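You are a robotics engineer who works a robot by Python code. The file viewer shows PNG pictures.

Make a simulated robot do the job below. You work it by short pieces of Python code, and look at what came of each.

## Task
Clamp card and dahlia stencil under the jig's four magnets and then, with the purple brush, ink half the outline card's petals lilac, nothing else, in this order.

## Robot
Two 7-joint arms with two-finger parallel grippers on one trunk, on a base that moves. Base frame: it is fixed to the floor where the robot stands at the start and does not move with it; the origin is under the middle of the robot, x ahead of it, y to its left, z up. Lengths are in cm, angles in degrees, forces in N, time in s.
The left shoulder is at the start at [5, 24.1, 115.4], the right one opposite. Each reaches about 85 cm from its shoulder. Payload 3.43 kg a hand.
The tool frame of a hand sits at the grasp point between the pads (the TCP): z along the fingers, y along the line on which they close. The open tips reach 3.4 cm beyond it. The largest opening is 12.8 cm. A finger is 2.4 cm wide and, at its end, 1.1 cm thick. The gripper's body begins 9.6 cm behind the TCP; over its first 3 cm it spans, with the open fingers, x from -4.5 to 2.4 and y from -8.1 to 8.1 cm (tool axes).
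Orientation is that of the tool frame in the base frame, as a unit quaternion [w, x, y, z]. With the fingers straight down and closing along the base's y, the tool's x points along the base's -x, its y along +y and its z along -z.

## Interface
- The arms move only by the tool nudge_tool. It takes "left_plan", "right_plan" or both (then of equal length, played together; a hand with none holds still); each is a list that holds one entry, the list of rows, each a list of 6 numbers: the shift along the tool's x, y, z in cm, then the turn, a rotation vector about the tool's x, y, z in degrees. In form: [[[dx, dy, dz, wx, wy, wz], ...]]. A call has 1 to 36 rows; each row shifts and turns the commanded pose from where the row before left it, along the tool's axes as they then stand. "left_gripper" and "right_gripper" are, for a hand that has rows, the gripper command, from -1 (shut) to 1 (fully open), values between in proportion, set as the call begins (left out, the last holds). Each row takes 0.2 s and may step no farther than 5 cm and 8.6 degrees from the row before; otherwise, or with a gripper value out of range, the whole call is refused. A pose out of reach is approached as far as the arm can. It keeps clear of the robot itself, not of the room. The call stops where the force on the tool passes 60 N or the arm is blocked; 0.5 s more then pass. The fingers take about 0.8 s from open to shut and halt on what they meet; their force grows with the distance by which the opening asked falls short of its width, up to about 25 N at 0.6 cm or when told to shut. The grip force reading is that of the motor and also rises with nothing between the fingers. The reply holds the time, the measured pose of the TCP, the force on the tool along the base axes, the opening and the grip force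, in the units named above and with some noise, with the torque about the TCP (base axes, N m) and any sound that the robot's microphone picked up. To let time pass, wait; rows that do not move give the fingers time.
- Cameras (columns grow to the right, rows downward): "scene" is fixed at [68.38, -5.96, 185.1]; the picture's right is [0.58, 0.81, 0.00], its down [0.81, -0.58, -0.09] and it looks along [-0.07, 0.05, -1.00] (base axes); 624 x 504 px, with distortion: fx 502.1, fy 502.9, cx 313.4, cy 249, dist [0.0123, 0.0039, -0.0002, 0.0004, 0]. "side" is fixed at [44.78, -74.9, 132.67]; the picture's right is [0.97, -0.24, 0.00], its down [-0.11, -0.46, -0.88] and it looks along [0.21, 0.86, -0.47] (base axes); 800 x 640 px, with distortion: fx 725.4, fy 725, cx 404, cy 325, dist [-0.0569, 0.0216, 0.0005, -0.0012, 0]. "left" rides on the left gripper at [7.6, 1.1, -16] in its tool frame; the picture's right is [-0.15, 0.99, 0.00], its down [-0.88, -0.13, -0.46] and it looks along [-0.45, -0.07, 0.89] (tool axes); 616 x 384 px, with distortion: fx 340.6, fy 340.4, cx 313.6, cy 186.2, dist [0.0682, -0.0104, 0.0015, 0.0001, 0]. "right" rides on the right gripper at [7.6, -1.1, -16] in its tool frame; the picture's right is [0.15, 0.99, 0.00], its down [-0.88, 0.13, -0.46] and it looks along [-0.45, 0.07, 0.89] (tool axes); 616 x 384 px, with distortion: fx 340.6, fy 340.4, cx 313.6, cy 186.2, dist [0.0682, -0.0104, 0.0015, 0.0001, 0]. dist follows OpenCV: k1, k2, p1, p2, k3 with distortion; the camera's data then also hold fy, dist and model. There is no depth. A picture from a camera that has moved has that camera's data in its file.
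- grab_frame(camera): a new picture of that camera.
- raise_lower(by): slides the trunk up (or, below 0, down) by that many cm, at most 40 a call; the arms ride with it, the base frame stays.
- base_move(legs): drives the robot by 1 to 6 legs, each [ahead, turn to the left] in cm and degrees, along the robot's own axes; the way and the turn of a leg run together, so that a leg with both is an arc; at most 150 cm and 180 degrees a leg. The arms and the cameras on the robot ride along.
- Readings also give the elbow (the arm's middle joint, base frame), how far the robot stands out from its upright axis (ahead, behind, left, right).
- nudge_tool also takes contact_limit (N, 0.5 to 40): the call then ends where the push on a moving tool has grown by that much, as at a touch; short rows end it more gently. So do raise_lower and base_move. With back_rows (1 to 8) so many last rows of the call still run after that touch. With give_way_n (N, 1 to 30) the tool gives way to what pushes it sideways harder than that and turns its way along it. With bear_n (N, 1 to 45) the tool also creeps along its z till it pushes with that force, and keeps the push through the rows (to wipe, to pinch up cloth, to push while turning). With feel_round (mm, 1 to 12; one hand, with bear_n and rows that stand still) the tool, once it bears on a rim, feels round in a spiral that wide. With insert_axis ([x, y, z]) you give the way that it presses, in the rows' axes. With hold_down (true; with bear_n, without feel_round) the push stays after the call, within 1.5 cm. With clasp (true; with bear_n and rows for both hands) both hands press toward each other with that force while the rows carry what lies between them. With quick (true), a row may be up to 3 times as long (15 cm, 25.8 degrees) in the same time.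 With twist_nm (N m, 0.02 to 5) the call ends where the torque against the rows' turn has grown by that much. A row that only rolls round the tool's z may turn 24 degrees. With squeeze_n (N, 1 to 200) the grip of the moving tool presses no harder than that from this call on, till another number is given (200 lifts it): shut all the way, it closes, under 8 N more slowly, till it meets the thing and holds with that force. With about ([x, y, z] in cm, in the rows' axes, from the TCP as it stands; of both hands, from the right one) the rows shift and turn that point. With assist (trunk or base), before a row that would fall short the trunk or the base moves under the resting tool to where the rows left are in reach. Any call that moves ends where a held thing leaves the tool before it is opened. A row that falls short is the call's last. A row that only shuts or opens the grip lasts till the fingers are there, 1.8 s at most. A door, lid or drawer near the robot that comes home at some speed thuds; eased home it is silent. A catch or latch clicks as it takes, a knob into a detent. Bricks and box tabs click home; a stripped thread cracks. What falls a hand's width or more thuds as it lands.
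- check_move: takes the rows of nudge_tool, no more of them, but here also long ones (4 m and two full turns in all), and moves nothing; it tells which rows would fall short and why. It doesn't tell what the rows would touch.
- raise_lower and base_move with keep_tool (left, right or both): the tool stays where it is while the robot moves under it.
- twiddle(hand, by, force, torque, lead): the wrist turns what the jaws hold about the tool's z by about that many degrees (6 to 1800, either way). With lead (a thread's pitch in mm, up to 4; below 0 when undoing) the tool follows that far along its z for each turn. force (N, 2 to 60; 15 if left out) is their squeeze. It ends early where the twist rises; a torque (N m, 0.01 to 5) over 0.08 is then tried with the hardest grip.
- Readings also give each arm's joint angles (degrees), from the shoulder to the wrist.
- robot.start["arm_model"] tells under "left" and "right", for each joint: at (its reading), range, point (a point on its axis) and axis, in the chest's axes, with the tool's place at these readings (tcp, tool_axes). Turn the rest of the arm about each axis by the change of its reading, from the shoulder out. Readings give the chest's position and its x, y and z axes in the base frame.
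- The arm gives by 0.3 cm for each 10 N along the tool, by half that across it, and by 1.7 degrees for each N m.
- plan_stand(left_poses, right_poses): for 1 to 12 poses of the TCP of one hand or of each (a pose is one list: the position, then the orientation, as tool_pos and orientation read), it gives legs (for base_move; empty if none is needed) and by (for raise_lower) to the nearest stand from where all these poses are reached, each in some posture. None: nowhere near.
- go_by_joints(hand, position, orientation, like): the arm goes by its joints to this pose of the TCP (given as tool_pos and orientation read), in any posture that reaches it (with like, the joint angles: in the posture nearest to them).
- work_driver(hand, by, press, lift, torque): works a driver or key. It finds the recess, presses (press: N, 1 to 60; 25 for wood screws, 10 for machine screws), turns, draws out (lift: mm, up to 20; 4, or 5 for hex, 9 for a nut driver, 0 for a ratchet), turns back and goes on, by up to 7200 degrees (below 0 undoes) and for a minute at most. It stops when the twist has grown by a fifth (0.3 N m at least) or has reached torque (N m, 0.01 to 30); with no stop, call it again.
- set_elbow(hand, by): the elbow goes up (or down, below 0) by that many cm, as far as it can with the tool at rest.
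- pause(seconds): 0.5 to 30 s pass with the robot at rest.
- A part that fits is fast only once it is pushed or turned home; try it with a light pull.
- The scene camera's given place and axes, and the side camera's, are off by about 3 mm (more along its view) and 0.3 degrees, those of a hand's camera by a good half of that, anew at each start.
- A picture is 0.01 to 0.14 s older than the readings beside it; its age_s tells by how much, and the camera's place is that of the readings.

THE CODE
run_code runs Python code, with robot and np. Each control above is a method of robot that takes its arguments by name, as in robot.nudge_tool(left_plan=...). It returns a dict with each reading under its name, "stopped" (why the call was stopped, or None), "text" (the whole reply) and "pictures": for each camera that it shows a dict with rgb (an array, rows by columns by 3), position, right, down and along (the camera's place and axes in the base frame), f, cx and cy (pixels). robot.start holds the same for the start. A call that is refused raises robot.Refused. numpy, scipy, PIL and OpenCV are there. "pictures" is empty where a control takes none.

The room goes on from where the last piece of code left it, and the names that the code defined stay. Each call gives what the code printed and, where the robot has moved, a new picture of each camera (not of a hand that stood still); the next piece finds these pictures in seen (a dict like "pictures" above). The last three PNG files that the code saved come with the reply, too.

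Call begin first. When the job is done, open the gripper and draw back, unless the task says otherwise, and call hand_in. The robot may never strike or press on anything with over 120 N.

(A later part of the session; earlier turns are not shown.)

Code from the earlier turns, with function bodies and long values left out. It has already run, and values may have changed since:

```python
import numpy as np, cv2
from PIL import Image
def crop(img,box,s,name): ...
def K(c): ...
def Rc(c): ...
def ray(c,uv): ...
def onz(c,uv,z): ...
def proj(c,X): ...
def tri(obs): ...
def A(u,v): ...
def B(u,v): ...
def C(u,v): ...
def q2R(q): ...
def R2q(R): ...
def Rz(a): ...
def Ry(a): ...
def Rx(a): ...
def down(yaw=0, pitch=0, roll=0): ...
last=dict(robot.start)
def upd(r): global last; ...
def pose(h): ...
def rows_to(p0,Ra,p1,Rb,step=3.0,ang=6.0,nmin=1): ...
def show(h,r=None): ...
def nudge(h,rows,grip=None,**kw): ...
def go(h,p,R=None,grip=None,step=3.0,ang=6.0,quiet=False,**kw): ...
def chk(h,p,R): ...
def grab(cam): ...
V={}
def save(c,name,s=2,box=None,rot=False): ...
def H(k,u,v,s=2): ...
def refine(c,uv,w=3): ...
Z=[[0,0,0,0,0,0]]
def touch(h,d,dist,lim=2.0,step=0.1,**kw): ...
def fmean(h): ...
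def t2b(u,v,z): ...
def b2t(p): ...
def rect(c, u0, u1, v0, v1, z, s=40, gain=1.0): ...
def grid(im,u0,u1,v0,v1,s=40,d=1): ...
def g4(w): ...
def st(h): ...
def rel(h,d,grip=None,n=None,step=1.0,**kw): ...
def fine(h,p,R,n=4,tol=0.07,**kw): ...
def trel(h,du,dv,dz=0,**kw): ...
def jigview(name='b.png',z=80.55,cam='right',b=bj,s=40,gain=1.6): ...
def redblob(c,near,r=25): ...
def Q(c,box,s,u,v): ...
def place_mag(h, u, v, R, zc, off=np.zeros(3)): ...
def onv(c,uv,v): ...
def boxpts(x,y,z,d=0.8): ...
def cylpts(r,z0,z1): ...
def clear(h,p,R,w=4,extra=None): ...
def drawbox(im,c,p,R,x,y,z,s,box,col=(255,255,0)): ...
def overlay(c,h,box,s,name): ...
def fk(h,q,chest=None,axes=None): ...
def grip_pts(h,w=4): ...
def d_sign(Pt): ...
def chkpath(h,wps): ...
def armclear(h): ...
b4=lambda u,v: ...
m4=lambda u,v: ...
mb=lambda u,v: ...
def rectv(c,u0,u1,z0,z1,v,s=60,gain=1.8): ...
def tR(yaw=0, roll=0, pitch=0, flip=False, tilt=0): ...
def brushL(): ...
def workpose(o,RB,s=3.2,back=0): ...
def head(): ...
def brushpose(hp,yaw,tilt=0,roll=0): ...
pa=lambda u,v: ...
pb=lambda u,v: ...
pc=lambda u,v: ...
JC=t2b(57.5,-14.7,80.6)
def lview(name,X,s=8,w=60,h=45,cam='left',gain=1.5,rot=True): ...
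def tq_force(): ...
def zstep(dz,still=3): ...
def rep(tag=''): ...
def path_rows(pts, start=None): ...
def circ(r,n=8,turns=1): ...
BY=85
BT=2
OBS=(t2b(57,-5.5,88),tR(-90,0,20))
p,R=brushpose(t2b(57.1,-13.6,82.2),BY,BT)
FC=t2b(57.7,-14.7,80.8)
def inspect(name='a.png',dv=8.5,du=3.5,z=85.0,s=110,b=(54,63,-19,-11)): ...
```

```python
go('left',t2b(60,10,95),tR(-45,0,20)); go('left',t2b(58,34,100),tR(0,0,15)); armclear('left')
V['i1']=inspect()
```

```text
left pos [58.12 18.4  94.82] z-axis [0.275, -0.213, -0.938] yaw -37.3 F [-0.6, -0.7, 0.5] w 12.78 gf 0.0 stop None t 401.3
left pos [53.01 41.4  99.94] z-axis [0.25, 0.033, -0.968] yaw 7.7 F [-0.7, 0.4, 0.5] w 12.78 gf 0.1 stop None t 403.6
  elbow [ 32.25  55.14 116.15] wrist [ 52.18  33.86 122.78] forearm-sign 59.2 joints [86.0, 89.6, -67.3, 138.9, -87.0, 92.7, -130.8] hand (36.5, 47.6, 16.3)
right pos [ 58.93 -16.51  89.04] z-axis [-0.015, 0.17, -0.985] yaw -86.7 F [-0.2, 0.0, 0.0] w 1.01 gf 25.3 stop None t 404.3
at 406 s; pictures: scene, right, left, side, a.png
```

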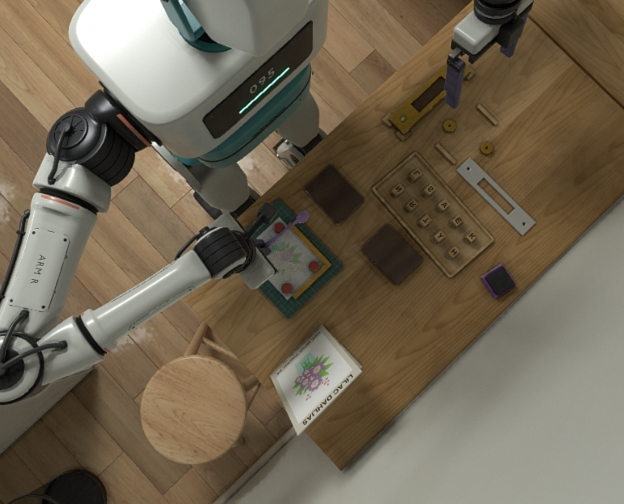

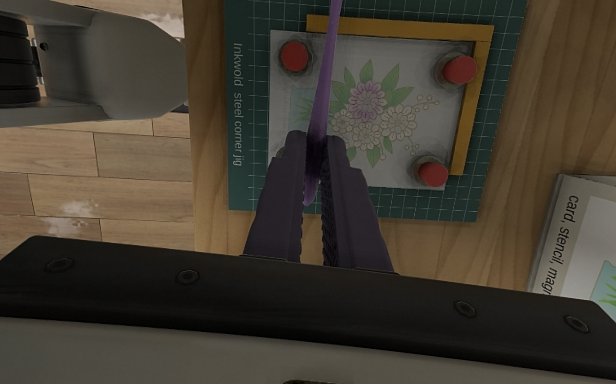

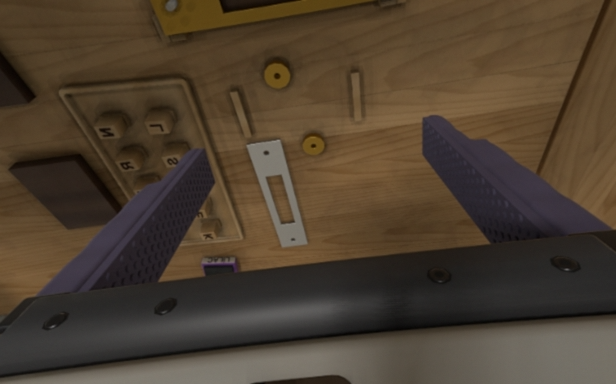

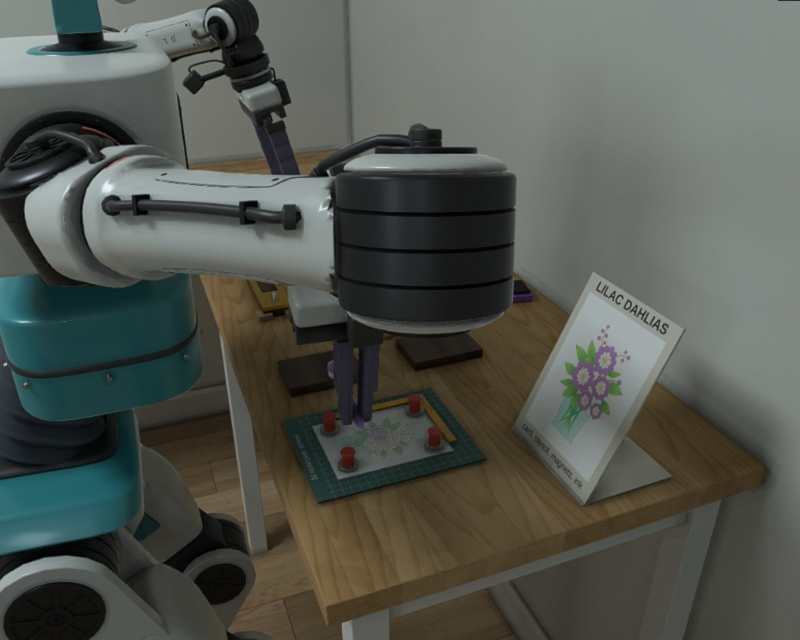

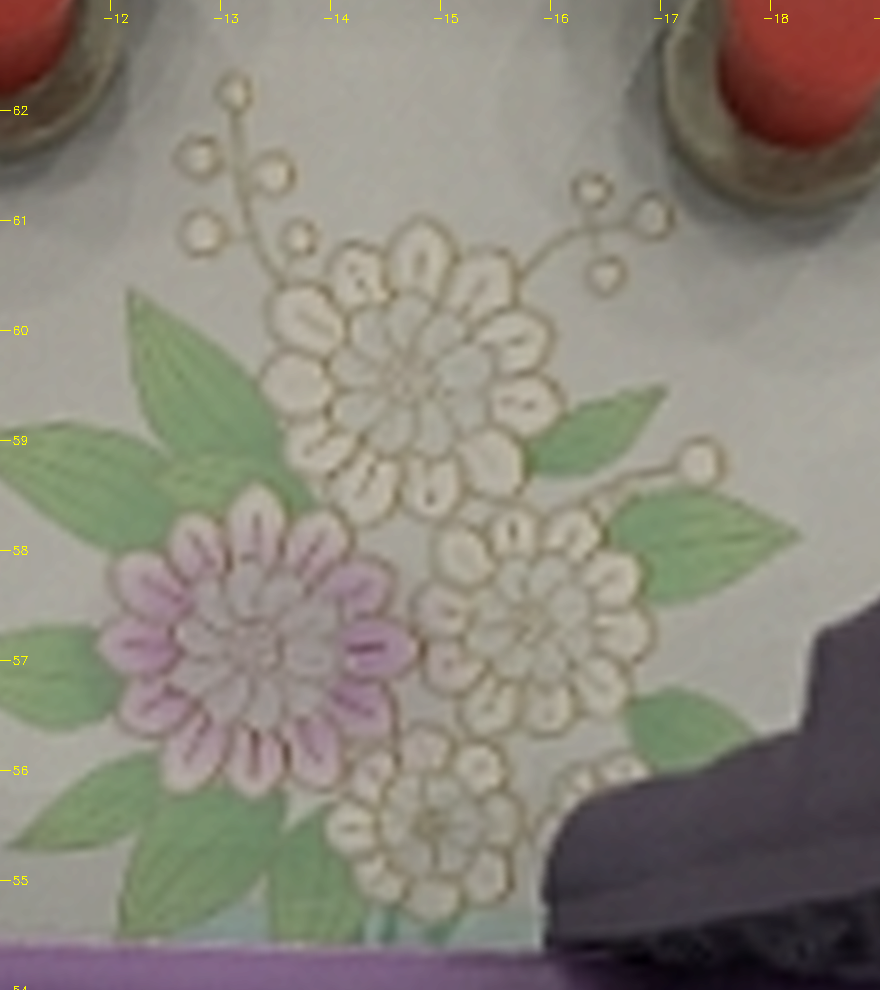

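```python
from scipy import ndimage as ni
CB=(54.2,63.0,-18.6,-11.0); CS=50
def gray_lines(im):
    g=im.astype(np.float32); y=(g[...,2]+1)/(g[...,0]+1); y=y-cv2.GaussianBlur(y,(0,0),6)
    l=np.log(g.mean(-1)+1); l=l-cv2.GaussianBlur(l,(0,0),6)
    return cv2.GaussianBlur(l+y,(0,0),1.2).astype(np.float32)
REF=rect(V['clamped'],*CB,80.6,s=CS); REFg=gray_lines(REF)
def px(u,v): return ((CB[3]-v)*CS-.5,(CB[1]-u)*CS-.5)
UUc=CB[1]-(np.arange(REF.shape[0])+.5)/CS; VVc=CB[3]-(np.arange(REF.shape[1])+.5)/CS
UG,VG=np.meshgrid(UUc,VVc,indexing='ij')
EM=((UG>55.0)&(UG<62.4)&(VG>-17.0)&(VG<-12.3)|((UG>55)&(UG<60)&(VG>-15.8))).astype(np.uint8)
def register(c,z=80.6):
    im=rect(c,*CB,z,s=CS); g=gray_lines(im)
    sh,_=cv2.phaseCorrelate(REFg*EM,g*EM); M=np.array([[1,0,sh[0]],[0,1,sh[1]]],np.float32)
    cc,M=cv2.findTransformECC(REFg,g,M,cv2.MOTION_AFFINE,(3,100,1e-5),EM,5)
    return cv2.warpAffine(im,M,im.shape[1::-1],flags=cv2.INTER_LINEAR|cv2.WARP_INVERSE_MAP,borderMode=cv2.BORDER_REPLICATE),M,cc
# hole mask from the stencil on its dark block
sim_=rect(V['st2'],69.1,77.9,-1.55,6.05,81.5,s=CS).astype(float)
lum=sim_.mean(-1); hole=(lum<0.68*ni.median_filter(lum,61))
lab,n=ni.label(hole); cen=np.array(ni.center_of_mass(hole,lab,range(1,n+1))); ar=ni.sum(hole,lab,range(1,n+1))
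src=np.array([(77.12,3.75),(75.97,-0.03),(73.75,-0.45),(75.85,4.05),(70.38,0.3),(72.1,3.58)])
dst=np.array([(62.22,-13.32),(61.07,-17.12),(58.85,-17.54),(60.94,-13.03),(55.47,-16.79),(57.18,-13.49)])
sp=np.array([((6.05-v)*CS-.5,(77.9-u)*CS-.5) for u,v in src]); dp=np.array([px(*q) for q in dst])
M,_=cv2.estimateAffinePartial2D(sp,dp,method=cv2.LMEDS); print(M)
HOLE=cv2.warpAffine(hole.astype(np.float32),M,REF.shape[1::-1])>0.5
HOLE&=(UG>54.5)&(UG<62.5)&(VG<-11.9)&(VG>-17.9)
FLW=[(57.17,-13.49,1.45),(59.58,-14.93,1.42),(57.38,-16.03,1.15),(55.57,-15.07,0.95),(55.47,-16.79,0.8)]
infl=np.zeros_like(HOLE)
for u,v,r_ in FLW: infl|=np.hypot(UG-u,VG-v)<r_+0.03
BERRY=[(62.22,-13.32),(61.62,-13.0),(61.47,-13.68),(60.94,-13.03),(60.87,-13.88),(61.32,-16.56),(61.07,-17.12),(60.55,-16.7),(58.85,-17.54),(58.48,-16.83)]
inb=np.zeros_like(HOLE)
for u,v in BERRY: inb|=np.hypot(UG-u,VG-v)<(0.22 if u>58.6 else 0.12)
PET=HOLE&~inb; BER=HOLE&inb; print('petal area',PET.sum()/CS**2,'berry area',BER.sum()/CS**2)
def chroma(im):
    g=cv2.GaussianBlur(im.astype(np.float32),(0,0),1.5)+1
    return np.log(np.sqrt(g[...,0]*g[...,2])/g[...,1])
C0=chroma(REF)
def inkmap(c):
    im,M,cc=register(c); d=chroma(im)-C0
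    bg=(UG>61.8)&(UG<62.8)&(VG<-14.3)&(VG>-16.3); d-=np.median(d[bg])
    return im,d,M
def showink(c,name='a.png',vmax=0.5):
    im,d,M=inkmap(c)
    col=cv2.applyColorMap(np.clip(d/vmax*255,0,255).astype(np.uint8),cv2.COLORMAP_TURBO)[...,::-1].copy()
    col[~HOLE]=(col[~HOLE]*0.45).astype(np.uint8)
    a=np.clip(im*(200/np.percentile(im,90)),0,255).astype(np.uint8)
    out=np.hstack([grid(cv2.resize(x,None,fx=1.8,fy=1.8,interpolation=cv2.INTER_CUBIC),*CB,s=CS*1.8) for x in (a,col)])
    Image.fromarray(out).save(name)
    core=ni.binary_erosion(PET,iterations=2)
    print('shift',M[:,2]/CS,'petal ink pct 5/25/50/75/95',np.percentile(d[core],[5,25,50,75,95]),'berries',[round(float(d[BER&(np.hypot(UG-u,VG-v)<0.13)].mean()),2) for u,v in BERRY[:9]])
    return d
V['i1']=inspect('b.png',dv=6.5,du=4.2)
D1=showink(V['i1'],vmax=0.3)
```

```text
[[ 1.    0.    0.76]
 [-0.    1.    0.09]]
petal area 8.5716 berry area 0.7104
shift [-0.07 -0.  ] petal ink pct 5/25/50/75/95 [-0.    0.    0.01  0.07  0.16] berries [0.01, 0.0, 0.0, 0.01, 0.01, 0.0, 0.0, -0.0, 0.0]
at 406 s; pictures: scene, right, side, b.png, a.png
```

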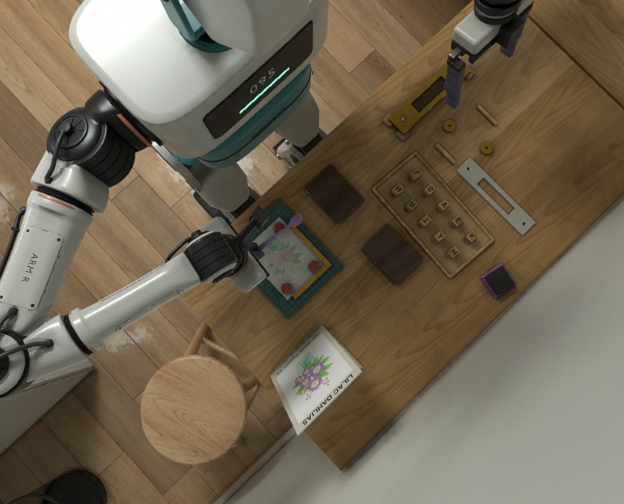

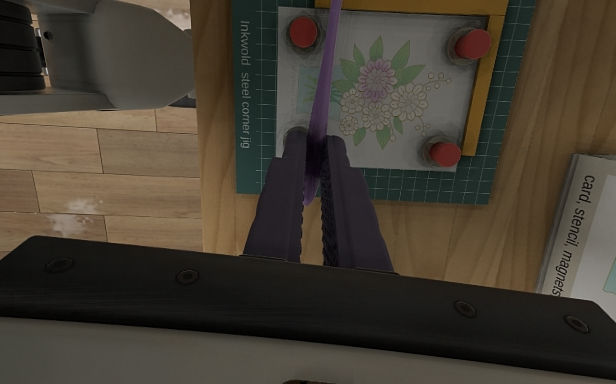

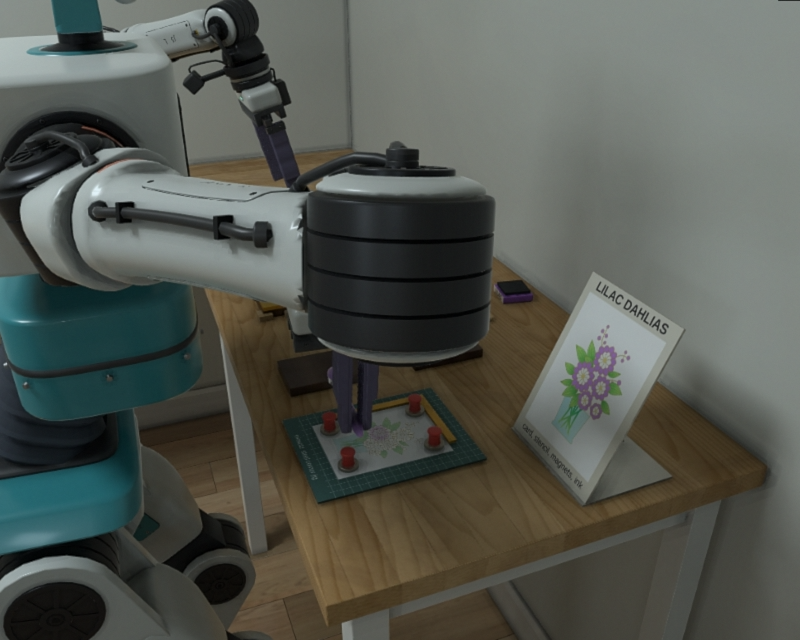

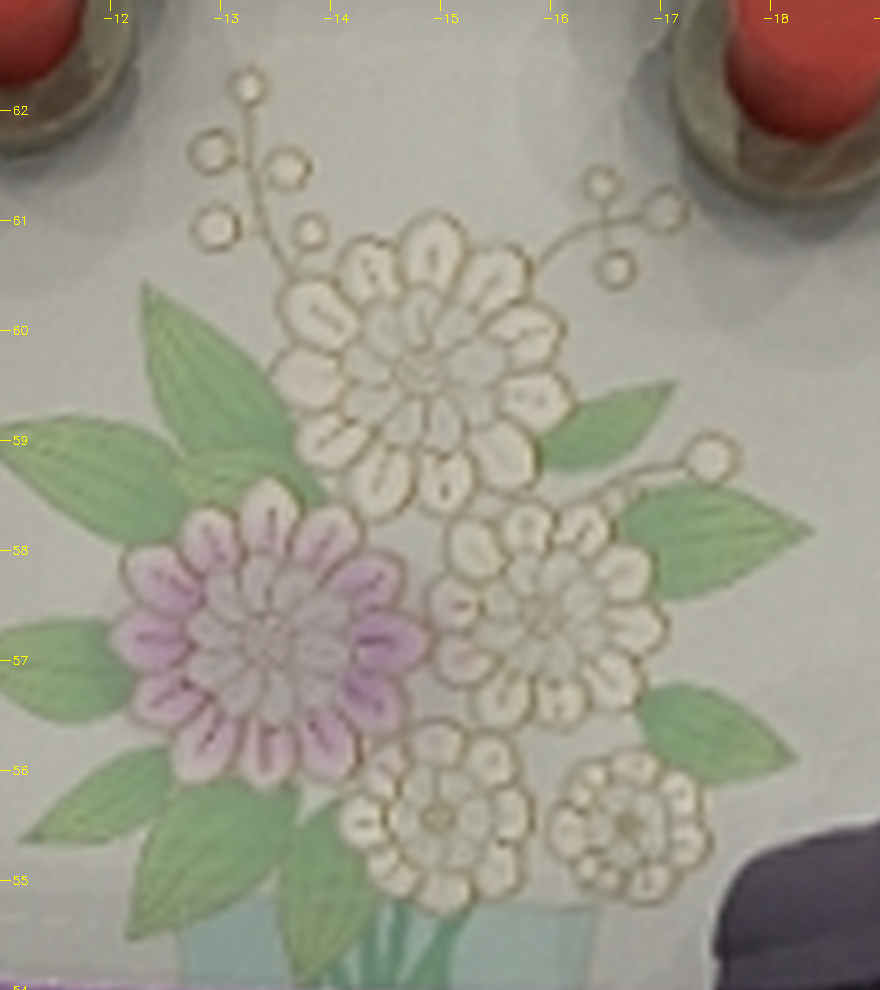

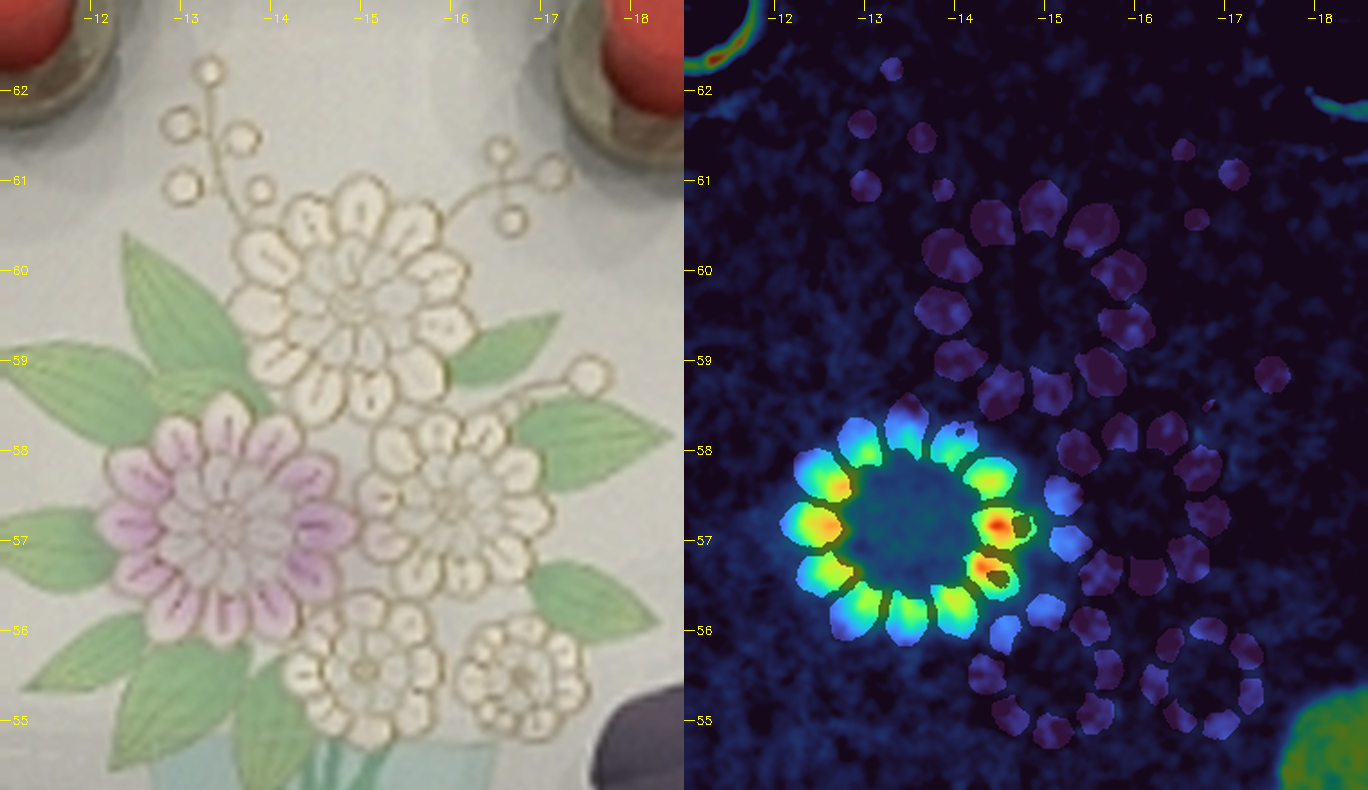

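```python
from scipy.optimize import least_squares, nnls
core=ni.binary_erosion(PET,iterations=3)
def kern(du,dv,yaw,a,b,pw):
    c,s_=np.cos(np.radians(yaw)),np.sin(np.radians(yaw))
    x=du*c+dv*s_; y=-du*s_+dv*c
    return np.clip(1-(x/a)**2-(y/b)**2,0,None)**pw
sel=core&(np.hypot(UG-57.1,VG+13.6)<2.8); us,vs,ds=UG[sel],VG[sel],D1[sel]
angs=np.linspace(0,2*np.pi,24,endpoint=False)
for rr in (0.35,0.45):
  for pw in (0.5,1,2):
    f=lambda x:x[0]*np.mean([kern(us-x[1]-rr*np.cos(t),vs-x[2]-rr*np.sin(t),BY,x[3],x[4],pw) for t in angs],0)-ds
    o_=least_squares(f,[0.4,57.05,-13.6,1.35,1.0]); print(rr,pw,o_.x,np.sqrt(np.mean(o_.fun**2)).round(4))
im=V['br1']['rgb']; sub=im[185:230,0:45]; ch=chroma(sub); print('sample chroma',np.percentile(ch,[10,50,80,90,97]))
save(V['bp2'],'a.png',6,(0,200,100,340)); save(V['br1'],'b.png',8,(0,150,80,235))
```

```text
0.35 0.5 [  0.25  57.08 -13.59   1.66   1.15] 0.0135
0.35 1 [  0.28  57.08 -13.58   1.84   1.28] 0.0138
0.35 2 [  0.32  57.08 -13.57   2.16   1.49] 0.0141
0.45 0.5 [  0.28  57.08 -13.56   1.64   1.07] 0.0143
0.45 1 [  0.32  57.08 -13.57   1.79   1.18] 0.0142
0.45 2 [  0.36  57.08 -13.56   2.1    1.38] 0.0144
sample chroma [-0.12  0.09  0.22  0.29  0.34]
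at 406 s; pictures: a.png, b.png
```

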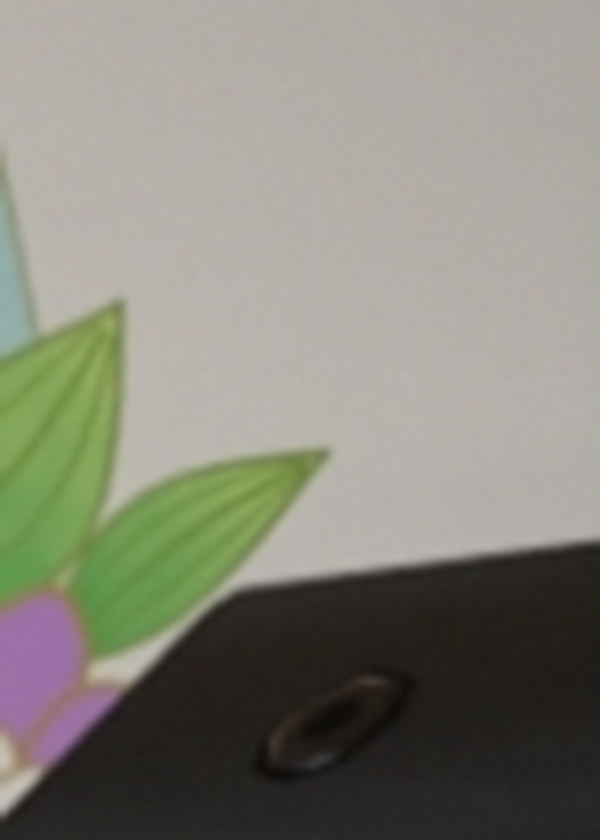

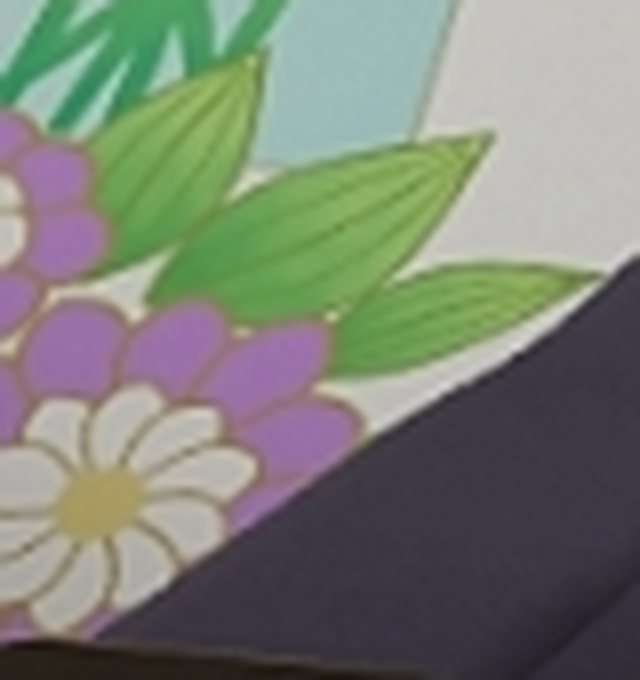

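```python
from scipy.signal import fftconvolve
KA,KB=1.8,1.2
def kimg(yaw,a,b,pw=1):
    r_=np.arange(-110,111)/CS; DU,DV=np.meshgrid(-r_,-r_,indexing='ij'); return kern(DU,DV,yaw,a,b,pw)
BERM=BER&~(np.hypot(UG-58.48,VG+16.83)<0.2)
def allowed(yaw,m=0.1):
    bad=fftconvolve(BERM.astype(float),(kimg(yaw,KA+m,KB+m)>0).astype(float),'same')>0.5
    return ~bad&(UG>55.0)&(UG<60.4)&(VG<-12.6)&(VG>-17.0)
def ij(u,v): return int(round((CB[1]-u)*CS-.5)),int(round((CB[3]-v)*CS-.5))
def plan(D,n=33,step=0.5,rate=0.03,target=0.40,start=None,m=0.1,region=None,yaw=None):
    yaw=BY if yaw is None else yaw
    Kk=kimg(yaw,KA,KB); ok=allowed(yaw,m)
    if region is not None: ok=ok&region
    D=D.copy(); pts=[]; prev=None
    def pot(): return fftconvolve(PET*np.clip(target-D,0,None)**2,Kk,'same')*ok
    G=pot()
    if start is None:
        i,j=np.unravel_index(G.argmax(),G.shape); cur=np.array([UG[i,j],VG[i,j]])
    else: cur=np.array(start,float)
    pts.append(cur)
    for k in range(n):
        G=pot(); i,j=np.unravel_index(G.argmax(),G.shape); best=np.array([UG[i,j],VG[i,j]]); gm=G.max()+1e-9
        cand=[]
        for a in np.linspace(0,2*np.pi,24,endpoint=False):
            d=np.array([np.cos(a),np.sin(a)]); q=cur+step*d; i,j=ij(*q)
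            if not(0<=i<G.shape[0] and 0<=j<G.shape[1]) or not ok[i,j] or not ok[ij(*(cur+q)/2)]: continue
            sc=G[i,j]/gm-0.12*np.linalg.norm(q-best)
            if prev is not None and d@prev<0.3: sc-=1.0*(0.3-d@prev)
            cand.append((sc,a))
        a=max(cand)[1]; prev=np.array([np.cos(a),np.sin(a)]); q=cur+step*prev; mid=(cur+q)/2
        D+=rate*step*kern(UG-mid[0],VG-mid[1],yaw,KA,KB,1); cur=q; pts.append(cur)
    return np.array(pts),D
LOG=[]
def rub(pts,bear=1.0,z0=81.3):
    p,R=brushpose(t2b(pts[0][0],pts[0][1],max(head()[2],83.5)),BY,BT); go('right',p,R,step=2.5,quiet=True)
    p,R=brushpose(t2b(pts[0][0],pts[0][1],z0),BY,BT); go('right',p,R,step=1,quiet=True); fine('right',p,R,n=3)
    for i in range(14):
        zstep(-0.25 if i==0 else -0.12,2)
        if last['right_mean force'][2]>0.7 and tq_force()>0.5: break
    rep('touch')
    h0=b2t(head())[:2]
    rel_=[(q[0]-h0[0],q[1]-h0[1],0) for q in pts[1:]]
    rows=path_rows(rel_)
    while rows:
        r=nudge('right',rows[:34]+Z*2,bear_n=bear); rows=rows[34:]; rep('rub'); 
    print('end error',b2t(head())[:2]-pts[-1],'lowest tip z %.2f'%min((pose('right')[0]+pose('right')[1]@np.array([x,0,3.4]))[2] for x in (-1.2,1.2)))
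    LOG.append(np.array(pts)); rel('right',[0,0,3.2],step=0.8)
Dm=ni.gaussian_filter(D1*PET,3)/np.maximum(ni.gaussian_filter(PET*1.0,3),1e-3)
pts,Dp=plan(np.clip(Dm,0,None),n=34,region=(UG<57.8))
print(pts.round(2).tolist())
rub(pts)
V['i2']=inspect('b.png',dv=6.5,du=4.2); D2=showink(V['i2'],vmax=0.4)
```

```text
[[55.97, -15.55], [56.32, -15.9], [56.81, -15.77], [57.31, -15.77], [57.79, -15.64], [57.79, -15.14], [57.79, -14.64], [57.79, -14.14], [57.79, -13.64], [57.79, -13.14], [57.36, -12.89], [56.92, -13.14], [56.49, -13.39], [56.24, -13.83], [55.99, -14.26], [55.86, -14.74], [55.73, -15.23], [55.73, -15.73], [55.86, -16.21], [56.34, -16.34], [56.78, -16.09], [57.28, -16.09], [57.71, -15.84], [57.71, -15.34], [57.71, -14.84], [57.71, -14.34], [57.71, -13.84], [57.71, -13.34], [57.28, -13.09], [56.79, -13.22], [56.36, -13.47], [56.11, -13.9], [55.76, -14.26], [55.63, -14.74], [55.5, -15.22]]
right pos [ 58.23 -18.46  85.35] z-axis [-0.017, 0.165, -0.986] yaw -86.9 F [0.3, -0.1, -0.7] w 1.01 gf 24.2 stop None t 410.2
  table coords [ 55.19 -26.19  85.35]
touch head [ 56.05 -15.52  80.52] Fmean [-0.3, -0.04, 0.76] Ftq 0.84 w 1.01 
rub head [ 55.51 -15.19  80.31] Fmean [0.09, 0.39, 2.69] Ftq 2.41 w 1.01 
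end error [0.01 0.03] lowest tip z 80.69
right pos [ 57.6  -18.4   87.44] z-axis [-0.017, 0.176, -0.984] yaw -86.9 F [-0.2, 0.4, 0.2] w 1.01 gf 24.5 stop None t 422.3
right pos [ 57.58 -18.41  88.86] z-axis [-0.017, 0.176, -0.984] yaw -86.9 F [-0.1, 0.1, 0.3] w 1.01 gf 24.5 stop None t 423.1
Traceback (most recent call last):
  File "code90", line 53, in <module>
    V['i2']=inspect('b.png',dv=6.5,du=4.2); D2=showink(V['i2'],vmax=0.4)
                                               ~~~~~~~^^^^^^^^^^^^^^^^^^
  File "code88", line 44, in showink
    im,d,M=inkmap(c)
           ~~~~~~^^^
  File "code88", line 40, in inkmap
    im,M,cc=register(c); d=chroma(im)-C0
            ~~~~~~~~^^^
  File "code88", line 16, in register
    cc,M=cv2.findTransformECC(REFg,g,M,cv2.MOTION_AFFINE,(3,100,1e-5),EM,5)
         ~~~~~~~~~~~~~~~~~~~~^^^^^^^^^^^^^^^^^^^^^^^^^^^^^^^^^^^^^^^^^^^^^^
cv2.error: OpenCV(4.12.0) /io/opencv/modules/video/src/ecc.cpp:589: error: (-7:Iterations do not converge) The algorithm stopped before its convergence. The correlation is going to be minimized. Images may be uncorrelated or non-overlapped in function 'findTransformECC'
at 424 s; pictures: scene, right, side, b.png
```

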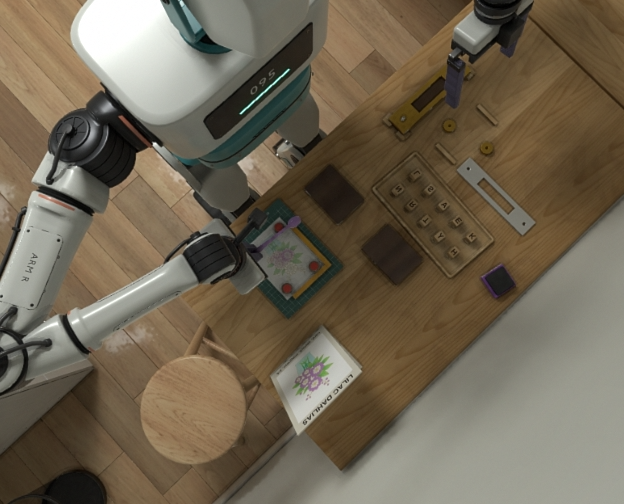

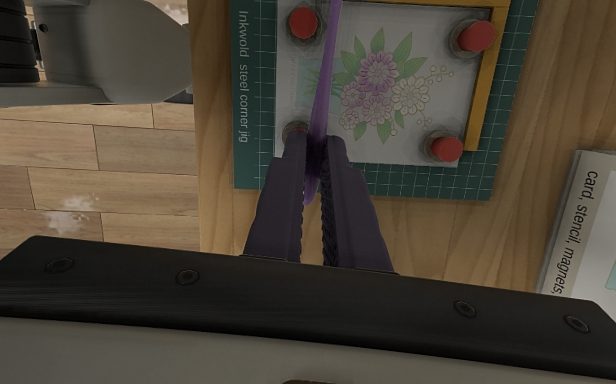

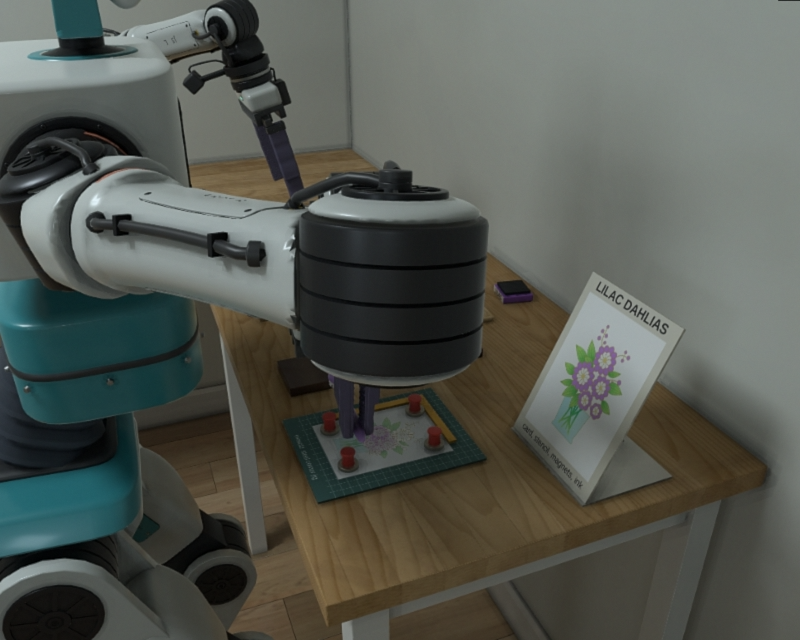

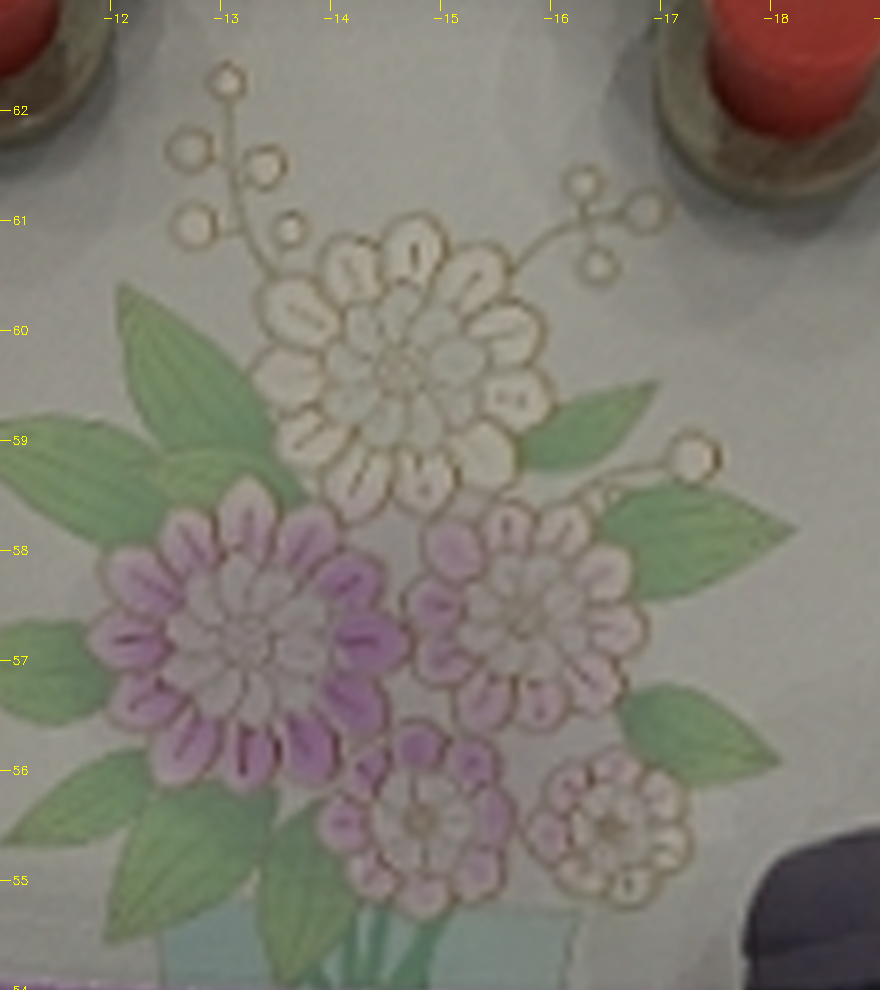

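```python
def gray_lines(im):
    l=np.log(im[...,2].astype(np.float32)+1)-0.5*np.log(im[...,0].astype(np.float32)+1); l=l-cv2.GaussianBlur(l,(0,0),10)
    return cv2.GaussianBlur(l,(0,0),1.5).astype(np.float32)
REFg=gray_lines(REF)
def register(c,z=80.6):
    im=rect(c,*CB,z,s=CS); g=gray_lines(im)
    y0,y1,x0,x1=30,390,45,320
    res=cv2.matchTemplate(g,REFg[y0:y1,x0:x1],cv2.TM_CCOEFF_NORMED); _,mx,_,loc=cv2.minMaxLoc(res)
    M=np.array([[1,0,loc[0]-x0],[0,1,loc[1]-y0]],np.float32); cc=mx
    try:
        m_=np.zeros_like(EM); m_[y0:y1,x0:x1]=1
        cc,M2=cv2.findTransformECC(REFg,g,M.copy(),cv2.MOTION_AFFINE,(3,100,1e-5),m_,5)
        if np.abs(M2[:,:2]-np.eye(2)).max()<0.04: M=M2
    except Exception as e: print('ecc failed')
    return cv2.warpAffine(im,M,im.shape[1::-1],flags=cv2.INTER_LINEAR|cv2.WARP_INVERSE_MAP,borderMode=cv2.BORDER_REPLICATE),M,cc
D2=showink(V['i2'],vmax=0.4)
def dose(pts,yaw=None,a=KA,b=KB,pw=1,w=None):
    yaw=BY if yaw is None else yaw
    D=np.zeros_like(UG)
    for k in range(len(pts)-1):
        L=np.linalg.norm(pts[k+1]-pts[k])
        for t in (0.25,0.75):
            m=pts[k]*(1-t)+pts[k+1]*t; D+=0.5*L*kern(UG-m[0],VG-m[1],yaw,a,b,pw)*(1 if w is None else w[k])
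    return D
sel=core&(D1<0.03)
for a,b in [(1.8,1.2),(1.6,1.1),(1.4,1.0),(1.3,0.9)]:
    Dd=dose(LOG[-1],a=a,b=b); k=(Dd[sel]@D2[sel])/(Dd[sel]@Dd[sel]); print(a,b,k.round(4),np.std(D2[sel]-k*Dd[sel]).round(4))
```

```text
shift [-0.28 -0.03] petal ink pct 5/25/50/75/95 [-0.    0.01  0.09  0.16  0.26] berries [0.01, -0.0, 0.0, 0.0, 0.0, 0.01, 0.01, 0.0, 0.01]
1.8 1.2 0.037 0.024
1.6 1.1 0.0438 0.0232
1.4 1.0 0.0524 0.0239
1.3 0.9 0.06 0.0258
at 424 s; pictures: a.png
```

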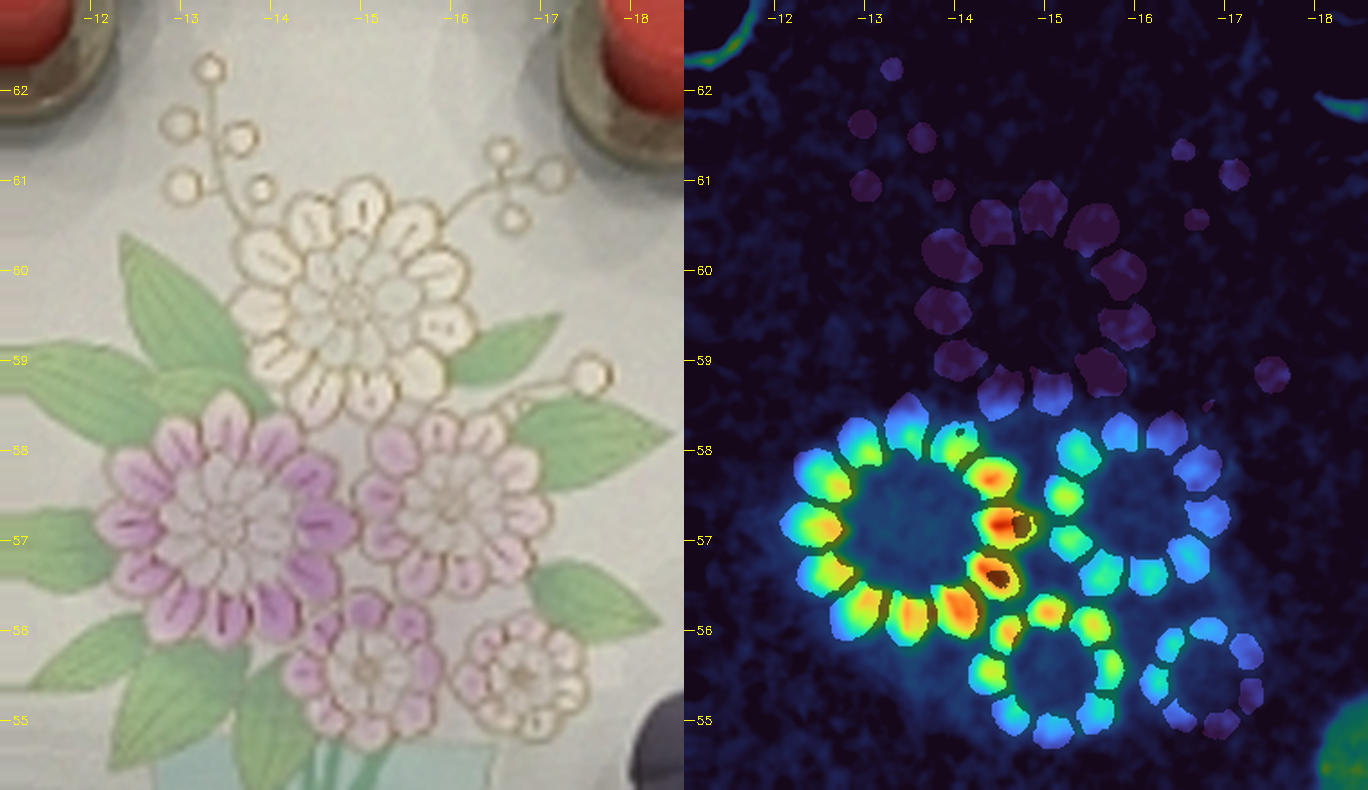

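```python
HOLE=ni.binary_fill_holes(ni.binary_closing(HOLE,iterations=1)); 
for u,v in [(57.17,-14.72),(56.6,-14.5)]: HOLE|=np.hypot(UG-u,VG-v)<0.13
inner=np.zeros_like(HOLE)
for (u,v,r_),ri in zip(FLW,(0.72,0.68,0.58,0.48,0.4)): inner|=np.hypot(UG-u,VG-v)<ri
HOLE&=~inner
PET=HOLE&~inb; core=ni.binary_erosion(PET,iterations=3); print(PET.sum()/CS**2)
test=np.array([(57.08+0.4*np.cos(t),-13.57+0.4*np.sin(t)) for t in np.linspace(0,6*np.pi,25)])
LOG=[test,LOG[-1]]
def dose_at(us,vs,pts,a,b,pw=1,ou=0,ov=0,yaw=None):
    yaw=BY if yaw is None else yaw
    L=np.linalg.norm(np.diff(pts,axis=0),axis=1); D=0
    for t in (0.25,0.75):
        m=pts[:-1]*(1-t)+pts[1:]*t
        D=D+0.5*(kern(us[:,None]-m[:,0]-ou,vs[:,None]-m[:,1]-ov,yaw,a,b,pw)*L).sum(1)
    return D
us,vs=UG[core],VG[core]
f=lambda x:x[0]*dose_at(us,vs,LOG[1],x[1],x[2],1,x[3],x[4])-(D2-D1)[core]
o_=least_squares(f,[0.037,1.7,1.15,0,0]); print(o_.x.round(3).tolist(),np.std(o_.fun))
def smoothD(D): return np.clip(ni.gaussian_filter(D*core,5)/np.maximum(ni.gaussian_filter(core*1.0,5),1e-4),0,None)
def allowed(yaw,m=0.1):
    bad=fftconvolve(BERM.astype(float),(kimg(yaw,KA+m,KB+m)>0).astype(float),'same')>0.5
    return ~bad&(UG>54.7)&(UG<60.6)&(VG<-12.2)&(VG>-17.5)
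pts,Dp=plan(smoothD(D2),n=60,rate=0.03,target=0.36,m=0.1)
im=register(V['i2'])[0].copy(); im[~allowed(BY)]=(im[~allowed(BY)]*0.6).astype(np.uint8); im=cv2.resize(im,None,fx=2,fy=2)
cv2.polylines(im,[np.array([px(*q) for q in pts]).astype(np.int32)*2],False,(255,0,0),1); Image.fromarray(im).save('a.png')
```

```text
8.642
[0.042, 1.266, 1.154, -0.171, -0.176] 0.025426758740430558
at 424 s; pictures: a.png
```

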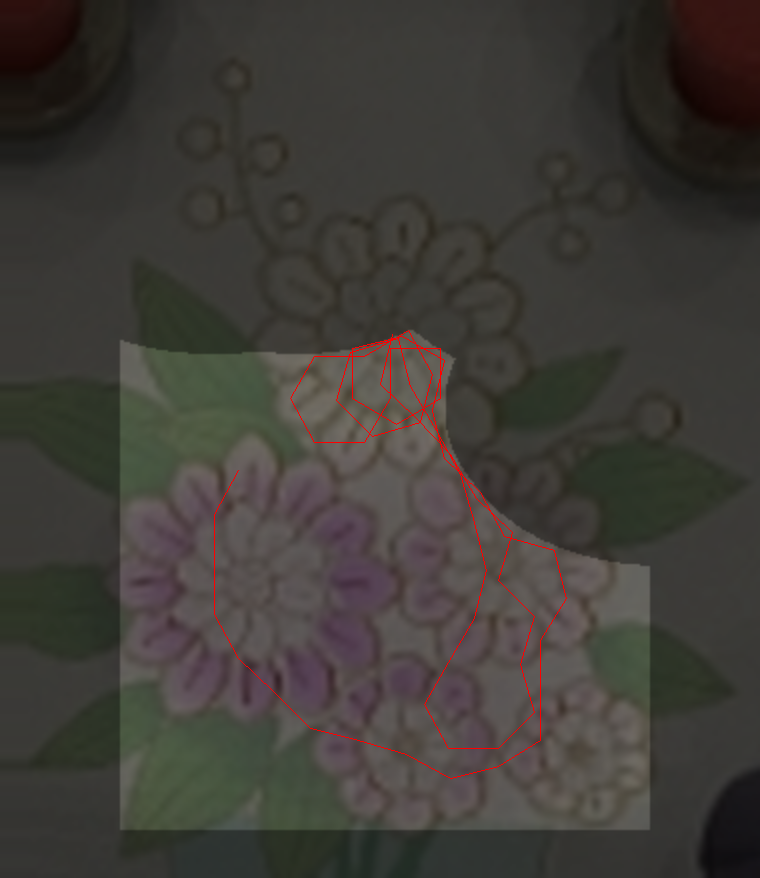

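```python
rub(pts)
V['i3']=inspect('b.png',dv=6.5,du=4.2); D3=showink(V['i3'],vmax=0.4)
sel=core&(D2<0.06); us,vs=UG[sel],VG[sel]
f=lambda x:x[5]*(1-np.exp(-x[0]*dose_at(us,vs,LOG[-1],x[1],x[2],1,x[3],x[4])/x[5]))-(D3-D2)[sel]
o_=least_squares(f,[0.037,1.7,1.15,0,0,0.5]); print(o_.x.round(3).tolist(),np.std(o_.fun))
```

```text
right pos [ 61.67 -17.42  85.15] z-axis [-0.017, 0.164, -0.986] yaw -86.8 F [0.1, -0.3, 0.8] w 1.01 gf 24.7 stop None t 428.5
  table coords [ 58.74 -25.63  85.15]
touch head [ 59.51 -14.83  80.23] Fmean [0.19, 0.01, 1.93] Ftq 2.04 w 1.01 
rub head [ 59.51 -15.55  79.99] Fmean [0.2, -0.08, 1.47] Ftq 1.40 w 1.01 
rub head [ 58.18 -13.48  79.83] Fmean [-0.26, -0.4, 1.3] Ftq 1.24 w 1.01 
end error [-0.09 -0.07] lowest tip z 80.24
right pos [ 60.27 -16.18  87.  ] z-axis [-0.013, 0.169, -0.986] yaw -87.0 F [0.8, 0.2, 1.5] w 1.01 gf 24.9 stop None t 448.6
right pos [ 60.21 -16.27  88.93] z-axis [-0.014, 0.167, -0.986] yaw -87.0 F [-0.2, 0.8, 0.9] w 1.01 gf 24.4 stop None t 449.5
shift [-0.14 -0.09] petal ink pct 5/25/50/75/95 [0.01 0.1  0.18 0.24 0.31] berries [0.01, 0.0, 0.0, 0.01, 0.0, 0.0, 0.01, -0.0, -0.0]
[0.026, 1.962, 1.112, -0.135, -0.311, 1.23] 0.026610011249834975
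at 451 s; pictures: scene, right, side, b.png, a.png
```

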